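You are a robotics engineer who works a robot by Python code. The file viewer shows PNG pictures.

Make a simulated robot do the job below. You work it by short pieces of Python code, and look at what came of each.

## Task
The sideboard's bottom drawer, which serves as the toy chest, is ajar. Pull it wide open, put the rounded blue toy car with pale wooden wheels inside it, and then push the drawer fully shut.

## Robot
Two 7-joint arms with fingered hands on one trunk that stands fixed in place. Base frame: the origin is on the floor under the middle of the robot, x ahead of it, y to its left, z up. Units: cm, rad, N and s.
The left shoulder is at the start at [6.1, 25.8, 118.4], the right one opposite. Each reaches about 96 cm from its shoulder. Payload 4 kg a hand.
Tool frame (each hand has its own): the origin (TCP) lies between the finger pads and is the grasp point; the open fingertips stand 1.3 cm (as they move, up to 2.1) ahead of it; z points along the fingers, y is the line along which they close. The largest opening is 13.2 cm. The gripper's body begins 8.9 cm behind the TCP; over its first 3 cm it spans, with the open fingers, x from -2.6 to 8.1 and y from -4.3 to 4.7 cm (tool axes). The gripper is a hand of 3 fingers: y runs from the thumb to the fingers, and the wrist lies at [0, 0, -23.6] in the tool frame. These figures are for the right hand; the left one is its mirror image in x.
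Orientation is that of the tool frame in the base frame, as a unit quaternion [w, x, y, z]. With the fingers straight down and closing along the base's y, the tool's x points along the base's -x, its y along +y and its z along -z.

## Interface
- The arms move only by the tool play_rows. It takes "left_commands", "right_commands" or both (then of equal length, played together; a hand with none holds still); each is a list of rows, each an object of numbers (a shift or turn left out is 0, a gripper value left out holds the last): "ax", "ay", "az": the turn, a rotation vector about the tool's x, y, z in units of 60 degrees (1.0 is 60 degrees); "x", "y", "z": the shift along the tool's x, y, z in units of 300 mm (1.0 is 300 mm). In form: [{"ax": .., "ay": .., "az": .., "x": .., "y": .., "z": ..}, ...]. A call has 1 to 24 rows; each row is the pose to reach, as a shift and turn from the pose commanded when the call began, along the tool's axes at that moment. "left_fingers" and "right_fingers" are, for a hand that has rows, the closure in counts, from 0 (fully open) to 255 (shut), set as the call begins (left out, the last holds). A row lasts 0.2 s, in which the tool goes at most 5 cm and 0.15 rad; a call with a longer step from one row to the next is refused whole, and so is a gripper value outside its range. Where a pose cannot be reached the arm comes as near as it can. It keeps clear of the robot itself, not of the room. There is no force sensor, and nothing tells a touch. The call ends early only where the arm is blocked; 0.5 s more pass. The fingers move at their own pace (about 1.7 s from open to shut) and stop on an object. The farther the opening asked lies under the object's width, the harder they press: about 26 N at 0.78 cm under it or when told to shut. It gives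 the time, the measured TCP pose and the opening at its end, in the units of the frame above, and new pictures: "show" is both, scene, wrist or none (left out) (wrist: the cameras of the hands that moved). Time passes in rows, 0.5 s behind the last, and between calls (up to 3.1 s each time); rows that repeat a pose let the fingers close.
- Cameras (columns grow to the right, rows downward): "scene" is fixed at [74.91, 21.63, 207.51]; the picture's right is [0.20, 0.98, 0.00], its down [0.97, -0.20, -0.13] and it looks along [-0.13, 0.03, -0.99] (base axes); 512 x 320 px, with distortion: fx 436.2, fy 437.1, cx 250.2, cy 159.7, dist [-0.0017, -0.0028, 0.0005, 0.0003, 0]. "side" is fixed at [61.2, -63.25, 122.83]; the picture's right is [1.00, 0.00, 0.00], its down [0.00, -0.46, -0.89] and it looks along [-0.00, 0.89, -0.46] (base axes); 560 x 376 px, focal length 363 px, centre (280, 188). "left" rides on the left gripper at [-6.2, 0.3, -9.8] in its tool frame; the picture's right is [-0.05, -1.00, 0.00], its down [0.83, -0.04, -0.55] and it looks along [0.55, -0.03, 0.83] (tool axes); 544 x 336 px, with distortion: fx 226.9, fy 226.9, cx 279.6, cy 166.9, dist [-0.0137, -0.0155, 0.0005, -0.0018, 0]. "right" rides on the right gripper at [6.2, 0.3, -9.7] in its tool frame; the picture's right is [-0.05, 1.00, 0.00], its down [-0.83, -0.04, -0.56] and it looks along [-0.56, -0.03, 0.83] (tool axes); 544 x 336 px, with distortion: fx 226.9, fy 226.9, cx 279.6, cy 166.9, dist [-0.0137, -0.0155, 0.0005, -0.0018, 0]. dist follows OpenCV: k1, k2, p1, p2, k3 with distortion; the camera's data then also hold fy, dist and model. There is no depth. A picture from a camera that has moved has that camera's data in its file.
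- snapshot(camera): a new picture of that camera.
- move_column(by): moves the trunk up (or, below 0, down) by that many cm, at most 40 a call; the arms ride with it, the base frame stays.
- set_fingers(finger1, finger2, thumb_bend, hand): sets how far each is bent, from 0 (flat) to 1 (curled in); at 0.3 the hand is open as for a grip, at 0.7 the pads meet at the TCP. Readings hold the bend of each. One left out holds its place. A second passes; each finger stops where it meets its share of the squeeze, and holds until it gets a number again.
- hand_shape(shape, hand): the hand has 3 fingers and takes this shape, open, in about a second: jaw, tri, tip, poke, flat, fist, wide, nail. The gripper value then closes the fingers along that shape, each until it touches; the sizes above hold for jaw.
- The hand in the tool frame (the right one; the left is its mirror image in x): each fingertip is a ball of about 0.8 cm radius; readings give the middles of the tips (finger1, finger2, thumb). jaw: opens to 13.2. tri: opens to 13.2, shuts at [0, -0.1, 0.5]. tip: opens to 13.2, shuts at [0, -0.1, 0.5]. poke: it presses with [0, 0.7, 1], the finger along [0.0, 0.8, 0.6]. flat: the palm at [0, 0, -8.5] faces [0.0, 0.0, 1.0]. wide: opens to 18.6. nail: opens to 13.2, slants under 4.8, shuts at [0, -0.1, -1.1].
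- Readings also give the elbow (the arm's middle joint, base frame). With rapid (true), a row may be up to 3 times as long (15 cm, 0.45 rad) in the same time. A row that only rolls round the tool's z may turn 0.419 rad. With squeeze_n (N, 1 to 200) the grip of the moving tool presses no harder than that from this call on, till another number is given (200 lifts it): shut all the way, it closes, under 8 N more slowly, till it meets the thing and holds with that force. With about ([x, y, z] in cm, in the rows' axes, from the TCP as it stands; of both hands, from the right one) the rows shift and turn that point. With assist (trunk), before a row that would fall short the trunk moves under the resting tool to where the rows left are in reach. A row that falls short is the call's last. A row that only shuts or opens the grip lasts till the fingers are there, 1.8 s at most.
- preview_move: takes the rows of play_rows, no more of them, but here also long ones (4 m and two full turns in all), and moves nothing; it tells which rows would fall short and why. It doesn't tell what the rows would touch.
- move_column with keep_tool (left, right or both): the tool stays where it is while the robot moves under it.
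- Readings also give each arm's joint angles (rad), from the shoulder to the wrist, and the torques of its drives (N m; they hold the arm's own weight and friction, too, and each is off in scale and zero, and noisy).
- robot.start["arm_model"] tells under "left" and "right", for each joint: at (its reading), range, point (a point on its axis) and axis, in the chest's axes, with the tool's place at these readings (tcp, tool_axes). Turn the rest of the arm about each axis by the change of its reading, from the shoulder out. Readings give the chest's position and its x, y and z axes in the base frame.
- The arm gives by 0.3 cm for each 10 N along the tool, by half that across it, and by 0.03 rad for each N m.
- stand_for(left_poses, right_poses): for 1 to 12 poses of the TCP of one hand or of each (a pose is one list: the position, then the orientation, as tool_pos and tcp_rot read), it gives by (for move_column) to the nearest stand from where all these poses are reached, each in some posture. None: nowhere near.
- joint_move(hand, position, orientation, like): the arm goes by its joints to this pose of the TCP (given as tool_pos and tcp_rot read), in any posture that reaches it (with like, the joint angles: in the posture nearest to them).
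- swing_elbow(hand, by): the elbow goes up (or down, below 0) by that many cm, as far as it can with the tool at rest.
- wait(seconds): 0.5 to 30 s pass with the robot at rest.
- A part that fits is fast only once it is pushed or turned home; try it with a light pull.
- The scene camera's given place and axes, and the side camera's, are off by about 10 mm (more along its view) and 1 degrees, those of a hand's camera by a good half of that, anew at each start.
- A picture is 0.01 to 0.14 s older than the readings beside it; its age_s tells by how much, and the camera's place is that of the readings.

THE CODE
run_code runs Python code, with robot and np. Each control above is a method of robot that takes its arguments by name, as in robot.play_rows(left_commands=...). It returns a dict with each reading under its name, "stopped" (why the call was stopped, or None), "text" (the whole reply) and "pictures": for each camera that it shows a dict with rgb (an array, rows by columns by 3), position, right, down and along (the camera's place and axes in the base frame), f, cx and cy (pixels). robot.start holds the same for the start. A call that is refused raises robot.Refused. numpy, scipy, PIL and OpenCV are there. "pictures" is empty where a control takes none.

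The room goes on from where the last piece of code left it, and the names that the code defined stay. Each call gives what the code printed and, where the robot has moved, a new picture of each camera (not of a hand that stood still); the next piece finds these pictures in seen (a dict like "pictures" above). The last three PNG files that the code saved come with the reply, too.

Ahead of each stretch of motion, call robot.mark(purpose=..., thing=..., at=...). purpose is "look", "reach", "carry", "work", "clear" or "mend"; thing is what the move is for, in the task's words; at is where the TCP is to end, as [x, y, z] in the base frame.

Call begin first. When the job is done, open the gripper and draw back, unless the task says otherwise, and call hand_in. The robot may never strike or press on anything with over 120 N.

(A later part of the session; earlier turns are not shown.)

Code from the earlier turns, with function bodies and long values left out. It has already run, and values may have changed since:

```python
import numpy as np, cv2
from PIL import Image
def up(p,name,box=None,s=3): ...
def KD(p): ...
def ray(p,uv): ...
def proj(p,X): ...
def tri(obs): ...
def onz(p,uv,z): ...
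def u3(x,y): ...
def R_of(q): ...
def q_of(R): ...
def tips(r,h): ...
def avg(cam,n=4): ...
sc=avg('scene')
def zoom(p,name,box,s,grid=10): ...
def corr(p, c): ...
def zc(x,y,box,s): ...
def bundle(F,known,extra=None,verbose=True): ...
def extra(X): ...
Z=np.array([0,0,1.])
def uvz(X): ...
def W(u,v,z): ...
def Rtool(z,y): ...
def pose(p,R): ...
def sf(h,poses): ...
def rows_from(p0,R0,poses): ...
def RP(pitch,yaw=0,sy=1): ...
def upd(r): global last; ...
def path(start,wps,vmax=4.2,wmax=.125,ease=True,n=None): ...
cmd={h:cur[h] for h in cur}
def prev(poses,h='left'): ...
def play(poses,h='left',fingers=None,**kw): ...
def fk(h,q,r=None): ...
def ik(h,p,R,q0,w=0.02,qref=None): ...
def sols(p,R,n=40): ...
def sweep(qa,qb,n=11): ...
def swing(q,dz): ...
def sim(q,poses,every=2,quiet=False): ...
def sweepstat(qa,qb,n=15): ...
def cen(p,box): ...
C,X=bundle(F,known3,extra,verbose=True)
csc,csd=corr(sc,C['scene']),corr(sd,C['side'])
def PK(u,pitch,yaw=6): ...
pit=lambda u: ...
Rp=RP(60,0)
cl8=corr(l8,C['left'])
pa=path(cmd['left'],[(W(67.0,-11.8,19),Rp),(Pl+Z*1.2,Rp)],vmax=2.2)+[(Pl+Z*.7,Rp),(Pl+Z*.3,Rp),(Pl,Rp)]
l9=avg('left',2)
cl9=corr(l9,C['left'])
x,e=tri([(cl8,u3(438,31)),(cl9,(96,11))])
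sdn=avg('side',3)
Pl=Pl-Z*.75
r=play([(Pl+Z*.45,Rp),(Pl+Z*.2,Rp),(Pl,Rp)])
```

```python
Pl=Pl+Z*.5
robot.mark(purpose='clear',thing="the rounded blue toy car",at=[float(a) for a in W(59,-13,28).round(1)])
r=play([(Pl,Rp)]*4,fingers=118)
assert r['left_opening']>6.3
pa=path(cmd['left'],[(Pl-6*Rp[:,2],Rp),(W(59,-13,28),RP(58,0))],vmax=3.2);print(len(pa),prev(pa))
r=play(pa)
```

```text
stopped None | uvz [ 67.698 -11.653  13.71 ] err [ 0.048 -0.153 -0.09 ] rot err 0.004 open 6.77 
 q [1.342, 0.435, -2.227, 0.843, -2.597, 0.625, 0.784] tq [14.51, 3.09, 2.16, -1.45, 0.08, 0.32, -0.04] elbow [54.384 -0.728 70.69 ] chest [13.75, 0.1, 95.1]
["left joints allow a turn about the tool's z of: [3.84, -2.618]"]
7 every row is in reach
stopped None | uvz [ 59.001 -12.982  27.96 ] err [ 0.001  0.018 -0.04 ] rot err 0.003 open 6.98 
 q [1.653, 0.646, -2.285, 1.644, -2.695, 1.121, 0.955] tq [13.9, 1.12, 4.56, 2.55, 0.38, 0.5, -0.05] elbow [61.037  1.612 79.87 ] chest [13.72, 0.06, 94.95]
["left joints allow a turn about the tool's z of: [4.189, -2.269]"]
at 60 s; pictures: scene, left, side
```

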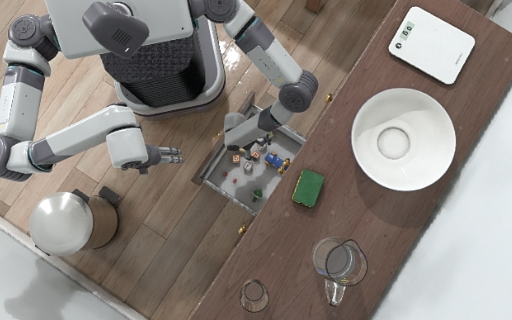

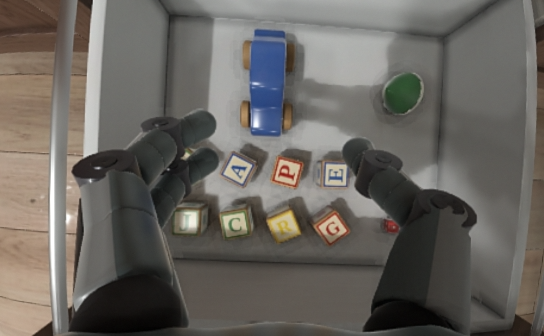

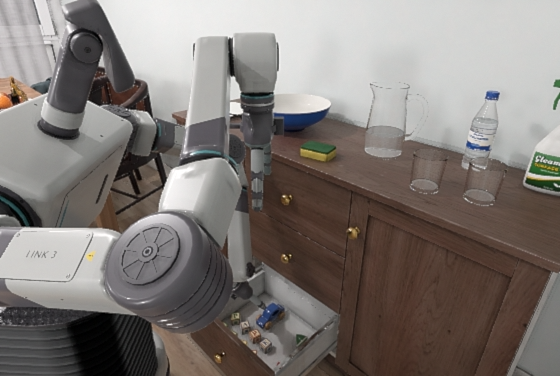

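```python
Rq=RP(42,0);A=W(37.6,-24,24)
wp=[(W(51,-17,36.5),RP(56,0)),(W(42,-22,37.5),RP(50,0)),(W(37.3,-24,32),RP(45,0)),(A,Rq)]
pa=path(cmd['left'],wp,vmax=3.6,wmax=.1)
t=prev(pa+[(W(a,-24,24),Rq) for a in(42,50,58,65,71.5)]);print(len(pa),t)
for p,R in pa: print(uvz(p),uvz(p+R@[1.2,0,1.3]),uvz(p+R@[-1.2,0,1.3]))
assert t.startswith('every')
robot.mark(purpose='reach',thing="the bottom drawer's front",at=[float(a) for a in A.round(1)])
r=play(pa,fingers=235);print(r['left_fingertips'])
```

```text
13 every row is in reach
[ 58.279 -13.33   29.321] [ 57.952 -13.33   27.583] [ 59.986 -13.33   28.856]
[ 56.778 -14.047  31.708] [ 56.457 -14.047  29.969] [ 58.487 -14.047  31.25 ]
[ 54.705 -15.081  34.225] [ 54.4   -15.081  32.482] [ 56.418 -15.081  33.781]
[ 52.171 -16.387  36.093] [ 51.89  -16.387  34.346] [ 53.889 -16.387  35.674]
[ 49.237 -17.968  36.837] [ 48.994 -17.968  35.084] [ 50.964 -17.968  36.454]
[ 46.287 -19.661  37.234] [ 46.101 -19.661  35.474] [ 48.026 -19.661  36.907]
[ 43.307 -21.331  37.468] [ 43.19  -21.331  35.702] [ 45.057 -21.331  37.21 ]
[ 40.352 -22.745  36.829] [ 40.311 -22.745  35.061] [ 42.111 -22.745  36.648]
[ 38.145 -23.664  34.406] [ 38.169 -23.664  32.637] [ 39.91  -23.664  34.289]
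[ 37.3   -24.     31.182] [ 37.385 -24.     29.415] [ 39.069 -24.     31.125]
[ 37.354 -24.     27.758] [ 37.485 -24.     25.994] [ 39.124 -24.     27.748]
[ 37.495 -24.     25.194] [ 37.65  -24.     23.432] [ 39.265 -24.     25.208]
[ 37.6 -24.   24. ] [ 37.763 -24.     22.238] [ 39.369 -24.     24.022]
stopped None | uvz [ 37.576 -24.07   24.15 ] err [-0.024 -0.07   0.15 ] rot err 0.006 open 1.09 
 q [1.286, -0.07, -2.243, 1.147, -2.686, 1.6, 1.145] tq [11.1, -5.13, 4.16, 3.49, 0.35, 0.5, 0.03] elbow [ 42.681 -12.954  68.02 ] chest [13.68, 0.13, 95.03]
["left joints allow a turn about the tool's z of: [4.189, -1.92]"]
[[-1.2, 1.29, 0.47], [1.25, 1.3, 0.51], [-0.06, -1.38, 0.43]]
at 63 s; pictures: scene, left, side
```

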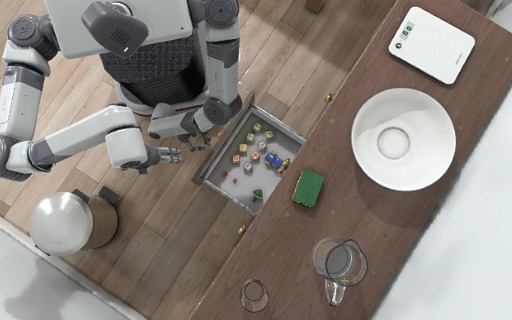

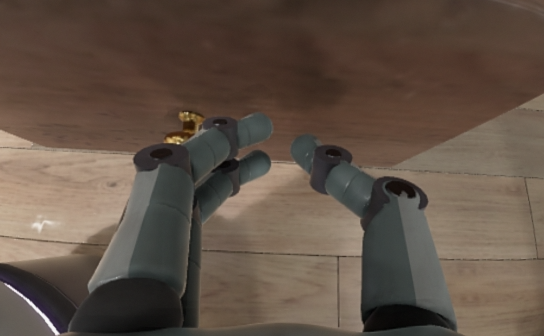

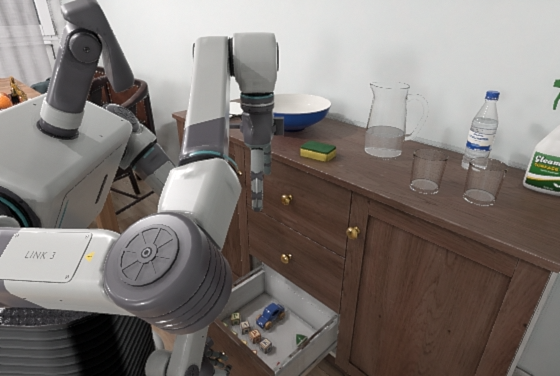

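```python
robot.mark(purpose='work',thing="push the bottom drawer fully shut",at=[float(a) for a in W(71,-24,24).round(1)])
us=np.r_[38.4,39.2,39.9,40.6,41.5,42.7,np.linspace(44.2,67.6,16),68.7,69.4];print(len(us),np.diff(us).max())
pa=[(W(a,-24,24),Rq) for a in us]
r=play(pa);print(r['left_fingertips'],uvz(tips(r,'left')))
```

```text
24 1.5600000000000023
stopped None | uvz [ 68.929 -24.112  24.06 ] err [-0.471 -0.112  0.06 ] rot err 0.007 open 1.08 
 q [1.518, 0.279, -2.26, 0.981, -2.656, 1.07, 0.887] tq [20.47, 4.41, 2.2, -4.87, -1.09, 1.17, -0.01] elbow [54.249 -8.061 74.4  ] chest [13.68, 0.18, 95.07]
["left joints allow a turn about the tool's z of: [4.014, -2.269]"]
[[-1.2, 1.29, 0.47], [1.25, 1.3, 0.51], [-0.06, -1.38, 0.43]] [[ 70.074 -22.813  24.63 ]
 [ 68.461 -22.82   22.786]
 [ 69.297 -25.491  23.821]]
at 68 s; pictures: scene, left, side
```

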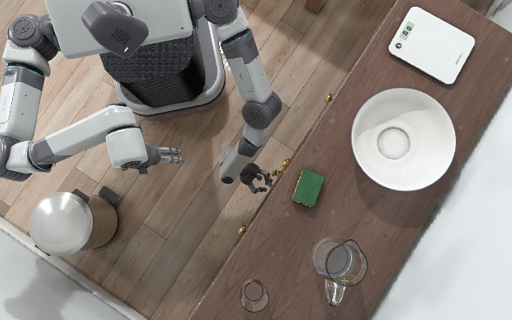

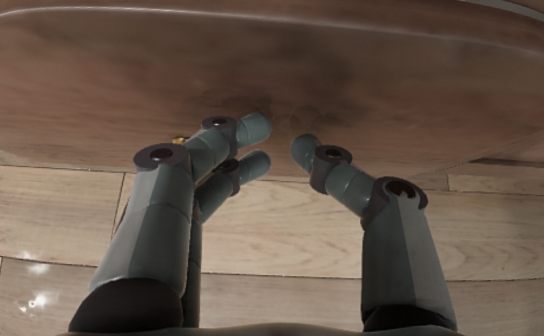

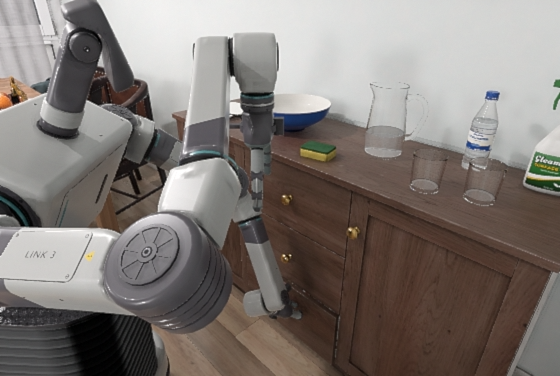

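```python
r=play([(W(a,-24,24),Rq) for a in(69.9,70.5,71.0,71.4,71.7)]);print(r['left_fingertips'],uvz(tips(r,'left')))
sdn=avg('side',3);zoom(sdn,'a.png',(215,220,365,376),7)
```

```text
stopped None | uvz [ 70.605 -24.091  24.02 ] err [-1.095 -0.091  0.02 ] rot err 0.012 open 1.17 
 q [1.517, 0.286, -2.251, 0.935, -2.648, 1.026, 0.855] tq [24.78, 7.11, 1.89, -10.72, -2.56, 1.72, -0.19] elbow [54.108 -7.467 74.29 ] chest [13.63, 0.15, 95.07]
["left joints allow a turn about the tool's z of: [3.84, -2.269]"]
[[-1.18, 1.32, 0.32], [1.25, 1.3, 0.51], [-0.06, -1.38, 0.43]] [[ 71.627 -22.762  24.672]
 [ 70.126 -22.797  22.751]
 [ 70.974 -25.469  23.776]]
at 70 s; pictures: scene, left, side, a.png
```

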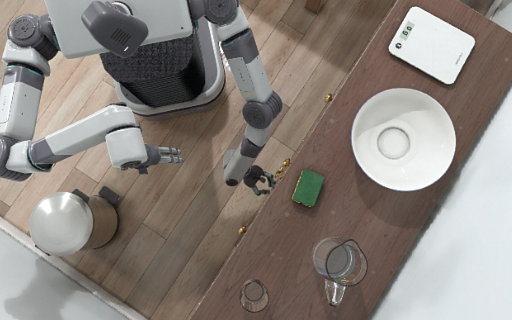

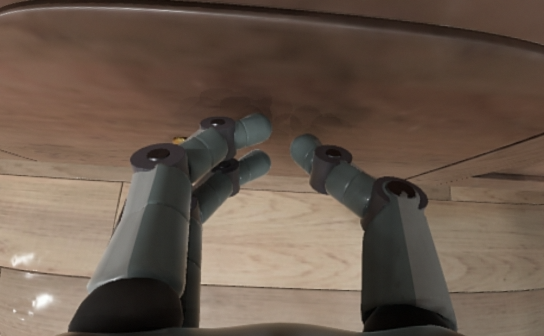

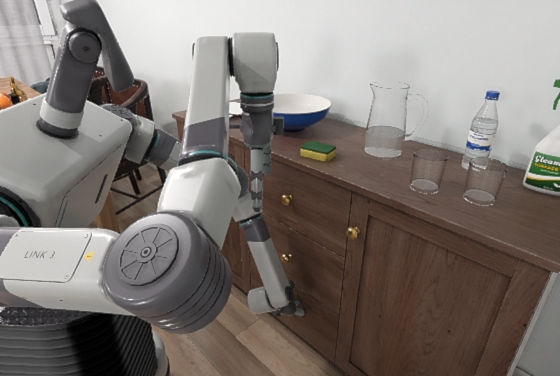

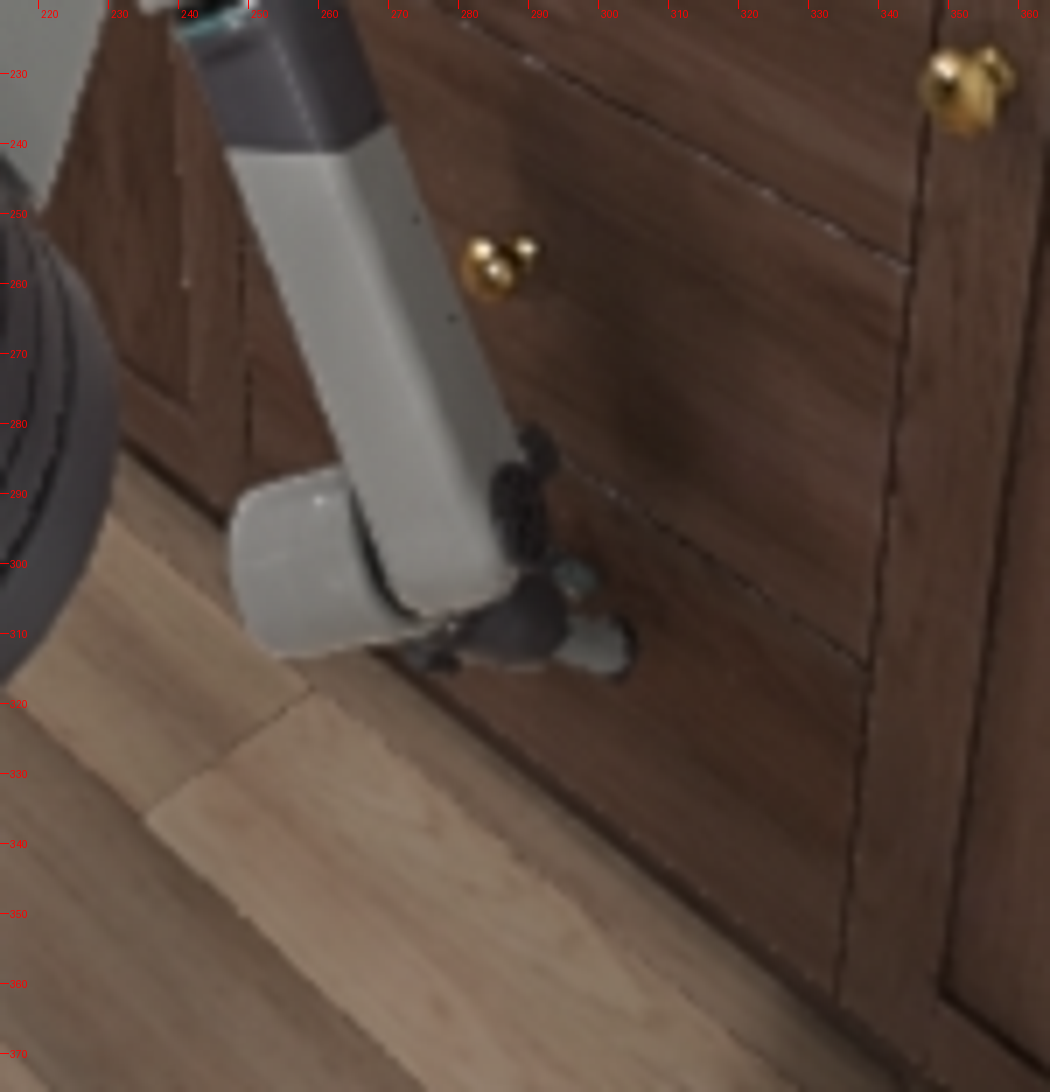

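```python
E=W(50,-20,36)
robot.mark(purpose='clear',thing="the bottom drawer",at=[float(a) for a in E.round(1)])
pa=path(cmd['left'],[(W(66,-23.5,25.5),Rq),(E,RP(45,0))],vmax=3.5);t=prev(pa);print(len(pa),t);assert t.startswith('every')
r=play(pa,fingers=0)
sdn=avg('side',3);scn=avg('scene',3);l10=avg('left',2)
up(sdn,'a.png');up(l10,'b.png',s=2)
dif=np.abs(scn['rgb'].astype(int)-sc['rgb']).max(2);Image.fromarray(np.clip(dif*4,0,255).astype(np.uint8)).resize((1024,640)).save('c.png')
```

```text
9 every row is in reach
stopped None | uvz [ 49.879 -20.068  36.04 ] err [-0.121 -0.068  0.04 ] rot err 0.002 open 13.1 
 q [1.696, 0.33, -2.276, 1.761, -2.602, 1.613, 1.14] tq [14.09, -1.12, 4.99, 2.99, 0.34, 0.49, -0.07] elbow [57.368 -8.393 79.58 ] chest [13.71, -0.1, 95.07]
["left joints allow a turn about the tool's z of: [4.363, -2.094]"]
at 73 s; pictures: scene, left, side, a.png, b.png, c.png
```

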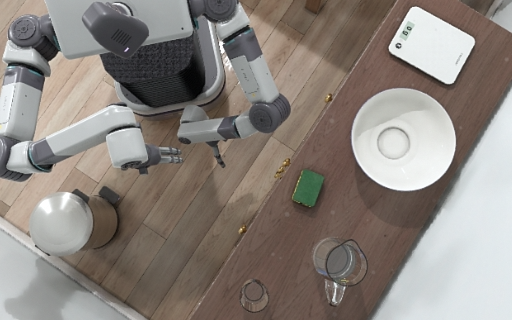

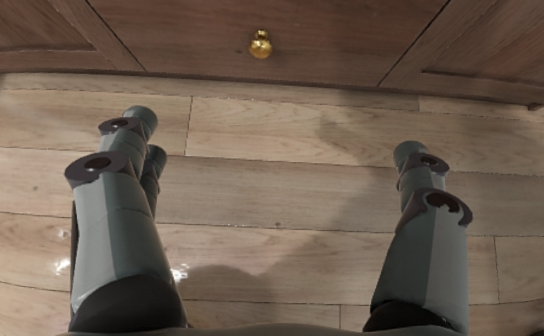

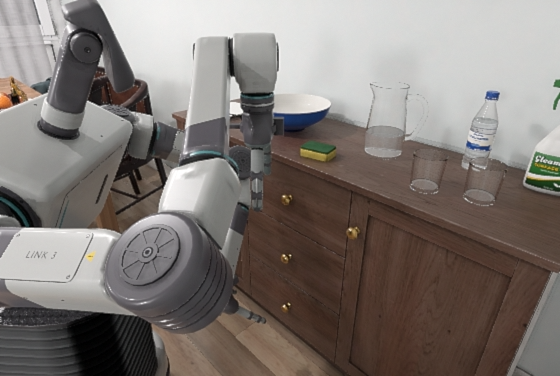

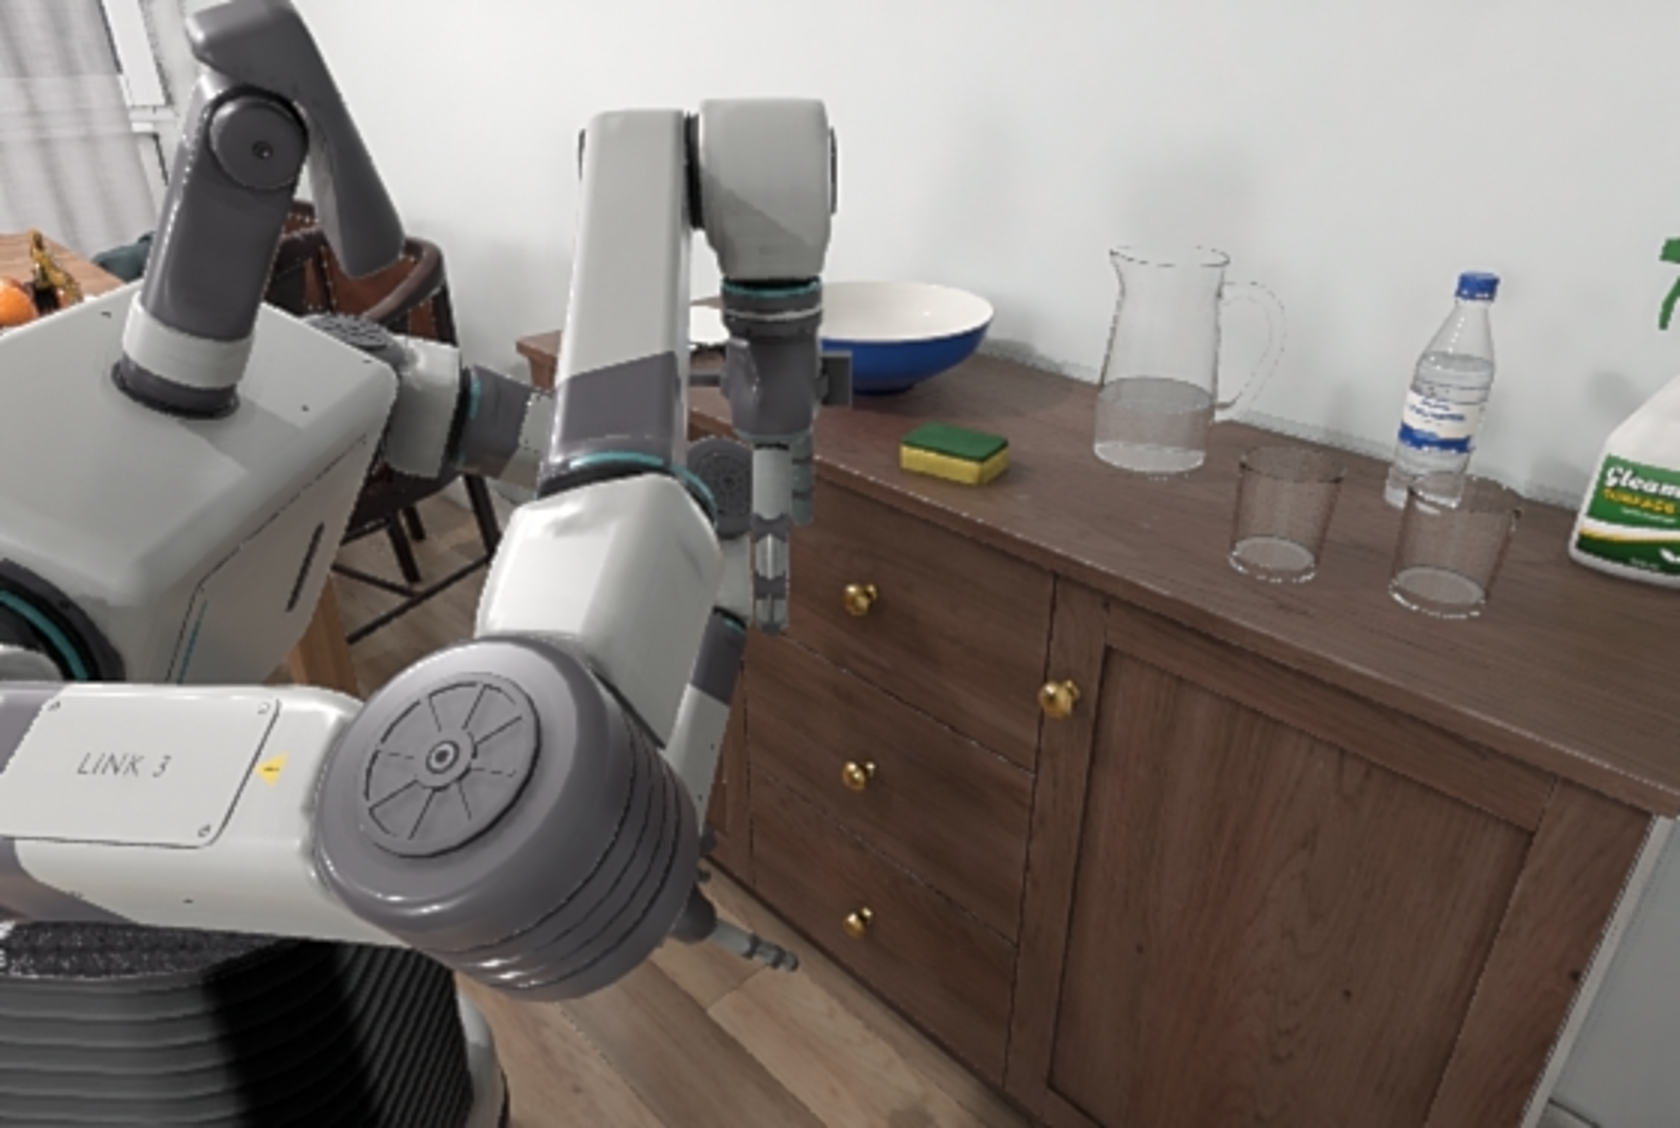

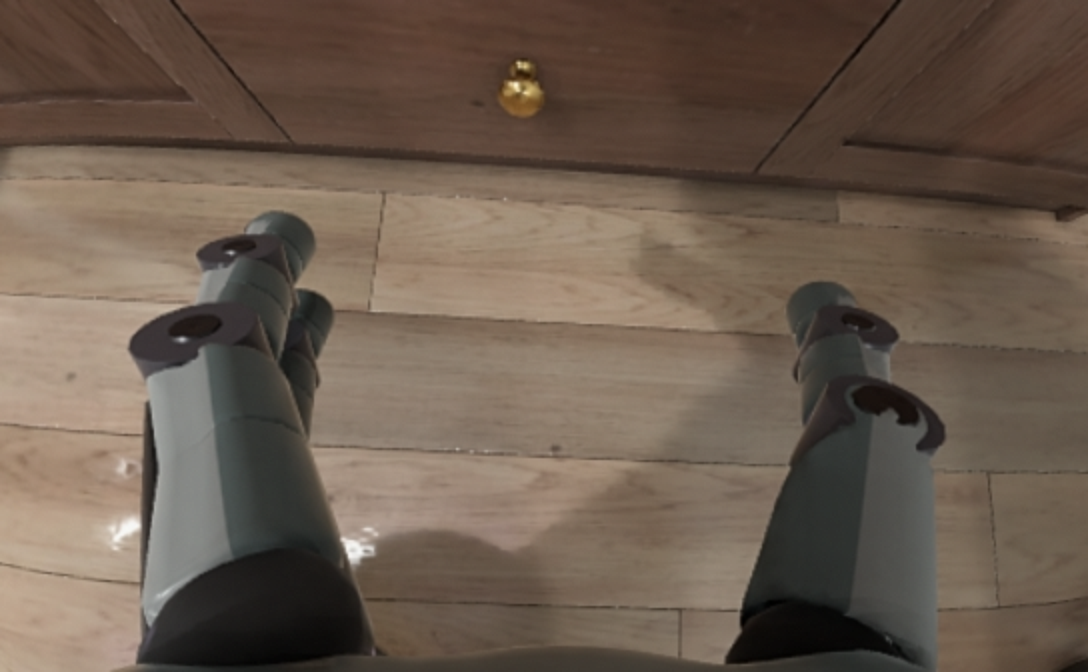

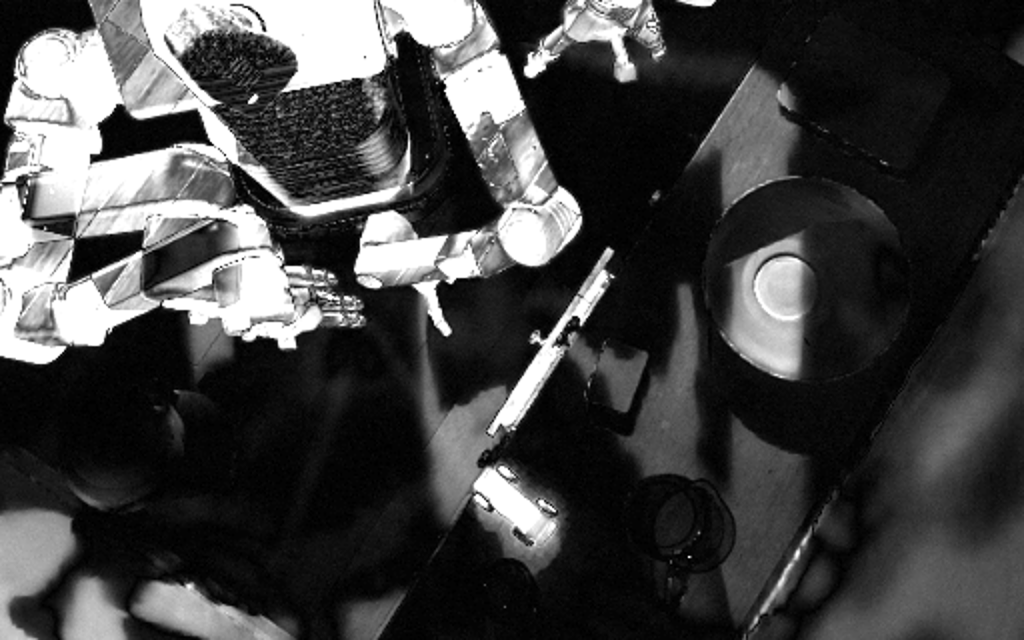

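```python
x,e=tri([(corr(l10,C['left']),(260.3,48.3)),(csd,u3(855,923))]);print(uvz(x),e,'shut knobs',uvz(X['knob_mid']),uvz(X['knob_top']))
print(proj(csd,W(uvz(X['knob_mid'])[0],-17.05,18.8)),u3(855,923))
```

```text
[ 70.176 -17.14   18.939] [0.153 0.153] shut knobs [ 70.229 -17.118  42.727] [ 70.23  -17.122  66.254]
[[284.416 307.779]] (284.6666666666667, 307.3333333333333)
at 73 s; pictures: none, as the robot has not moved
```

Request:
hand_in()

```text
Handed in.
```

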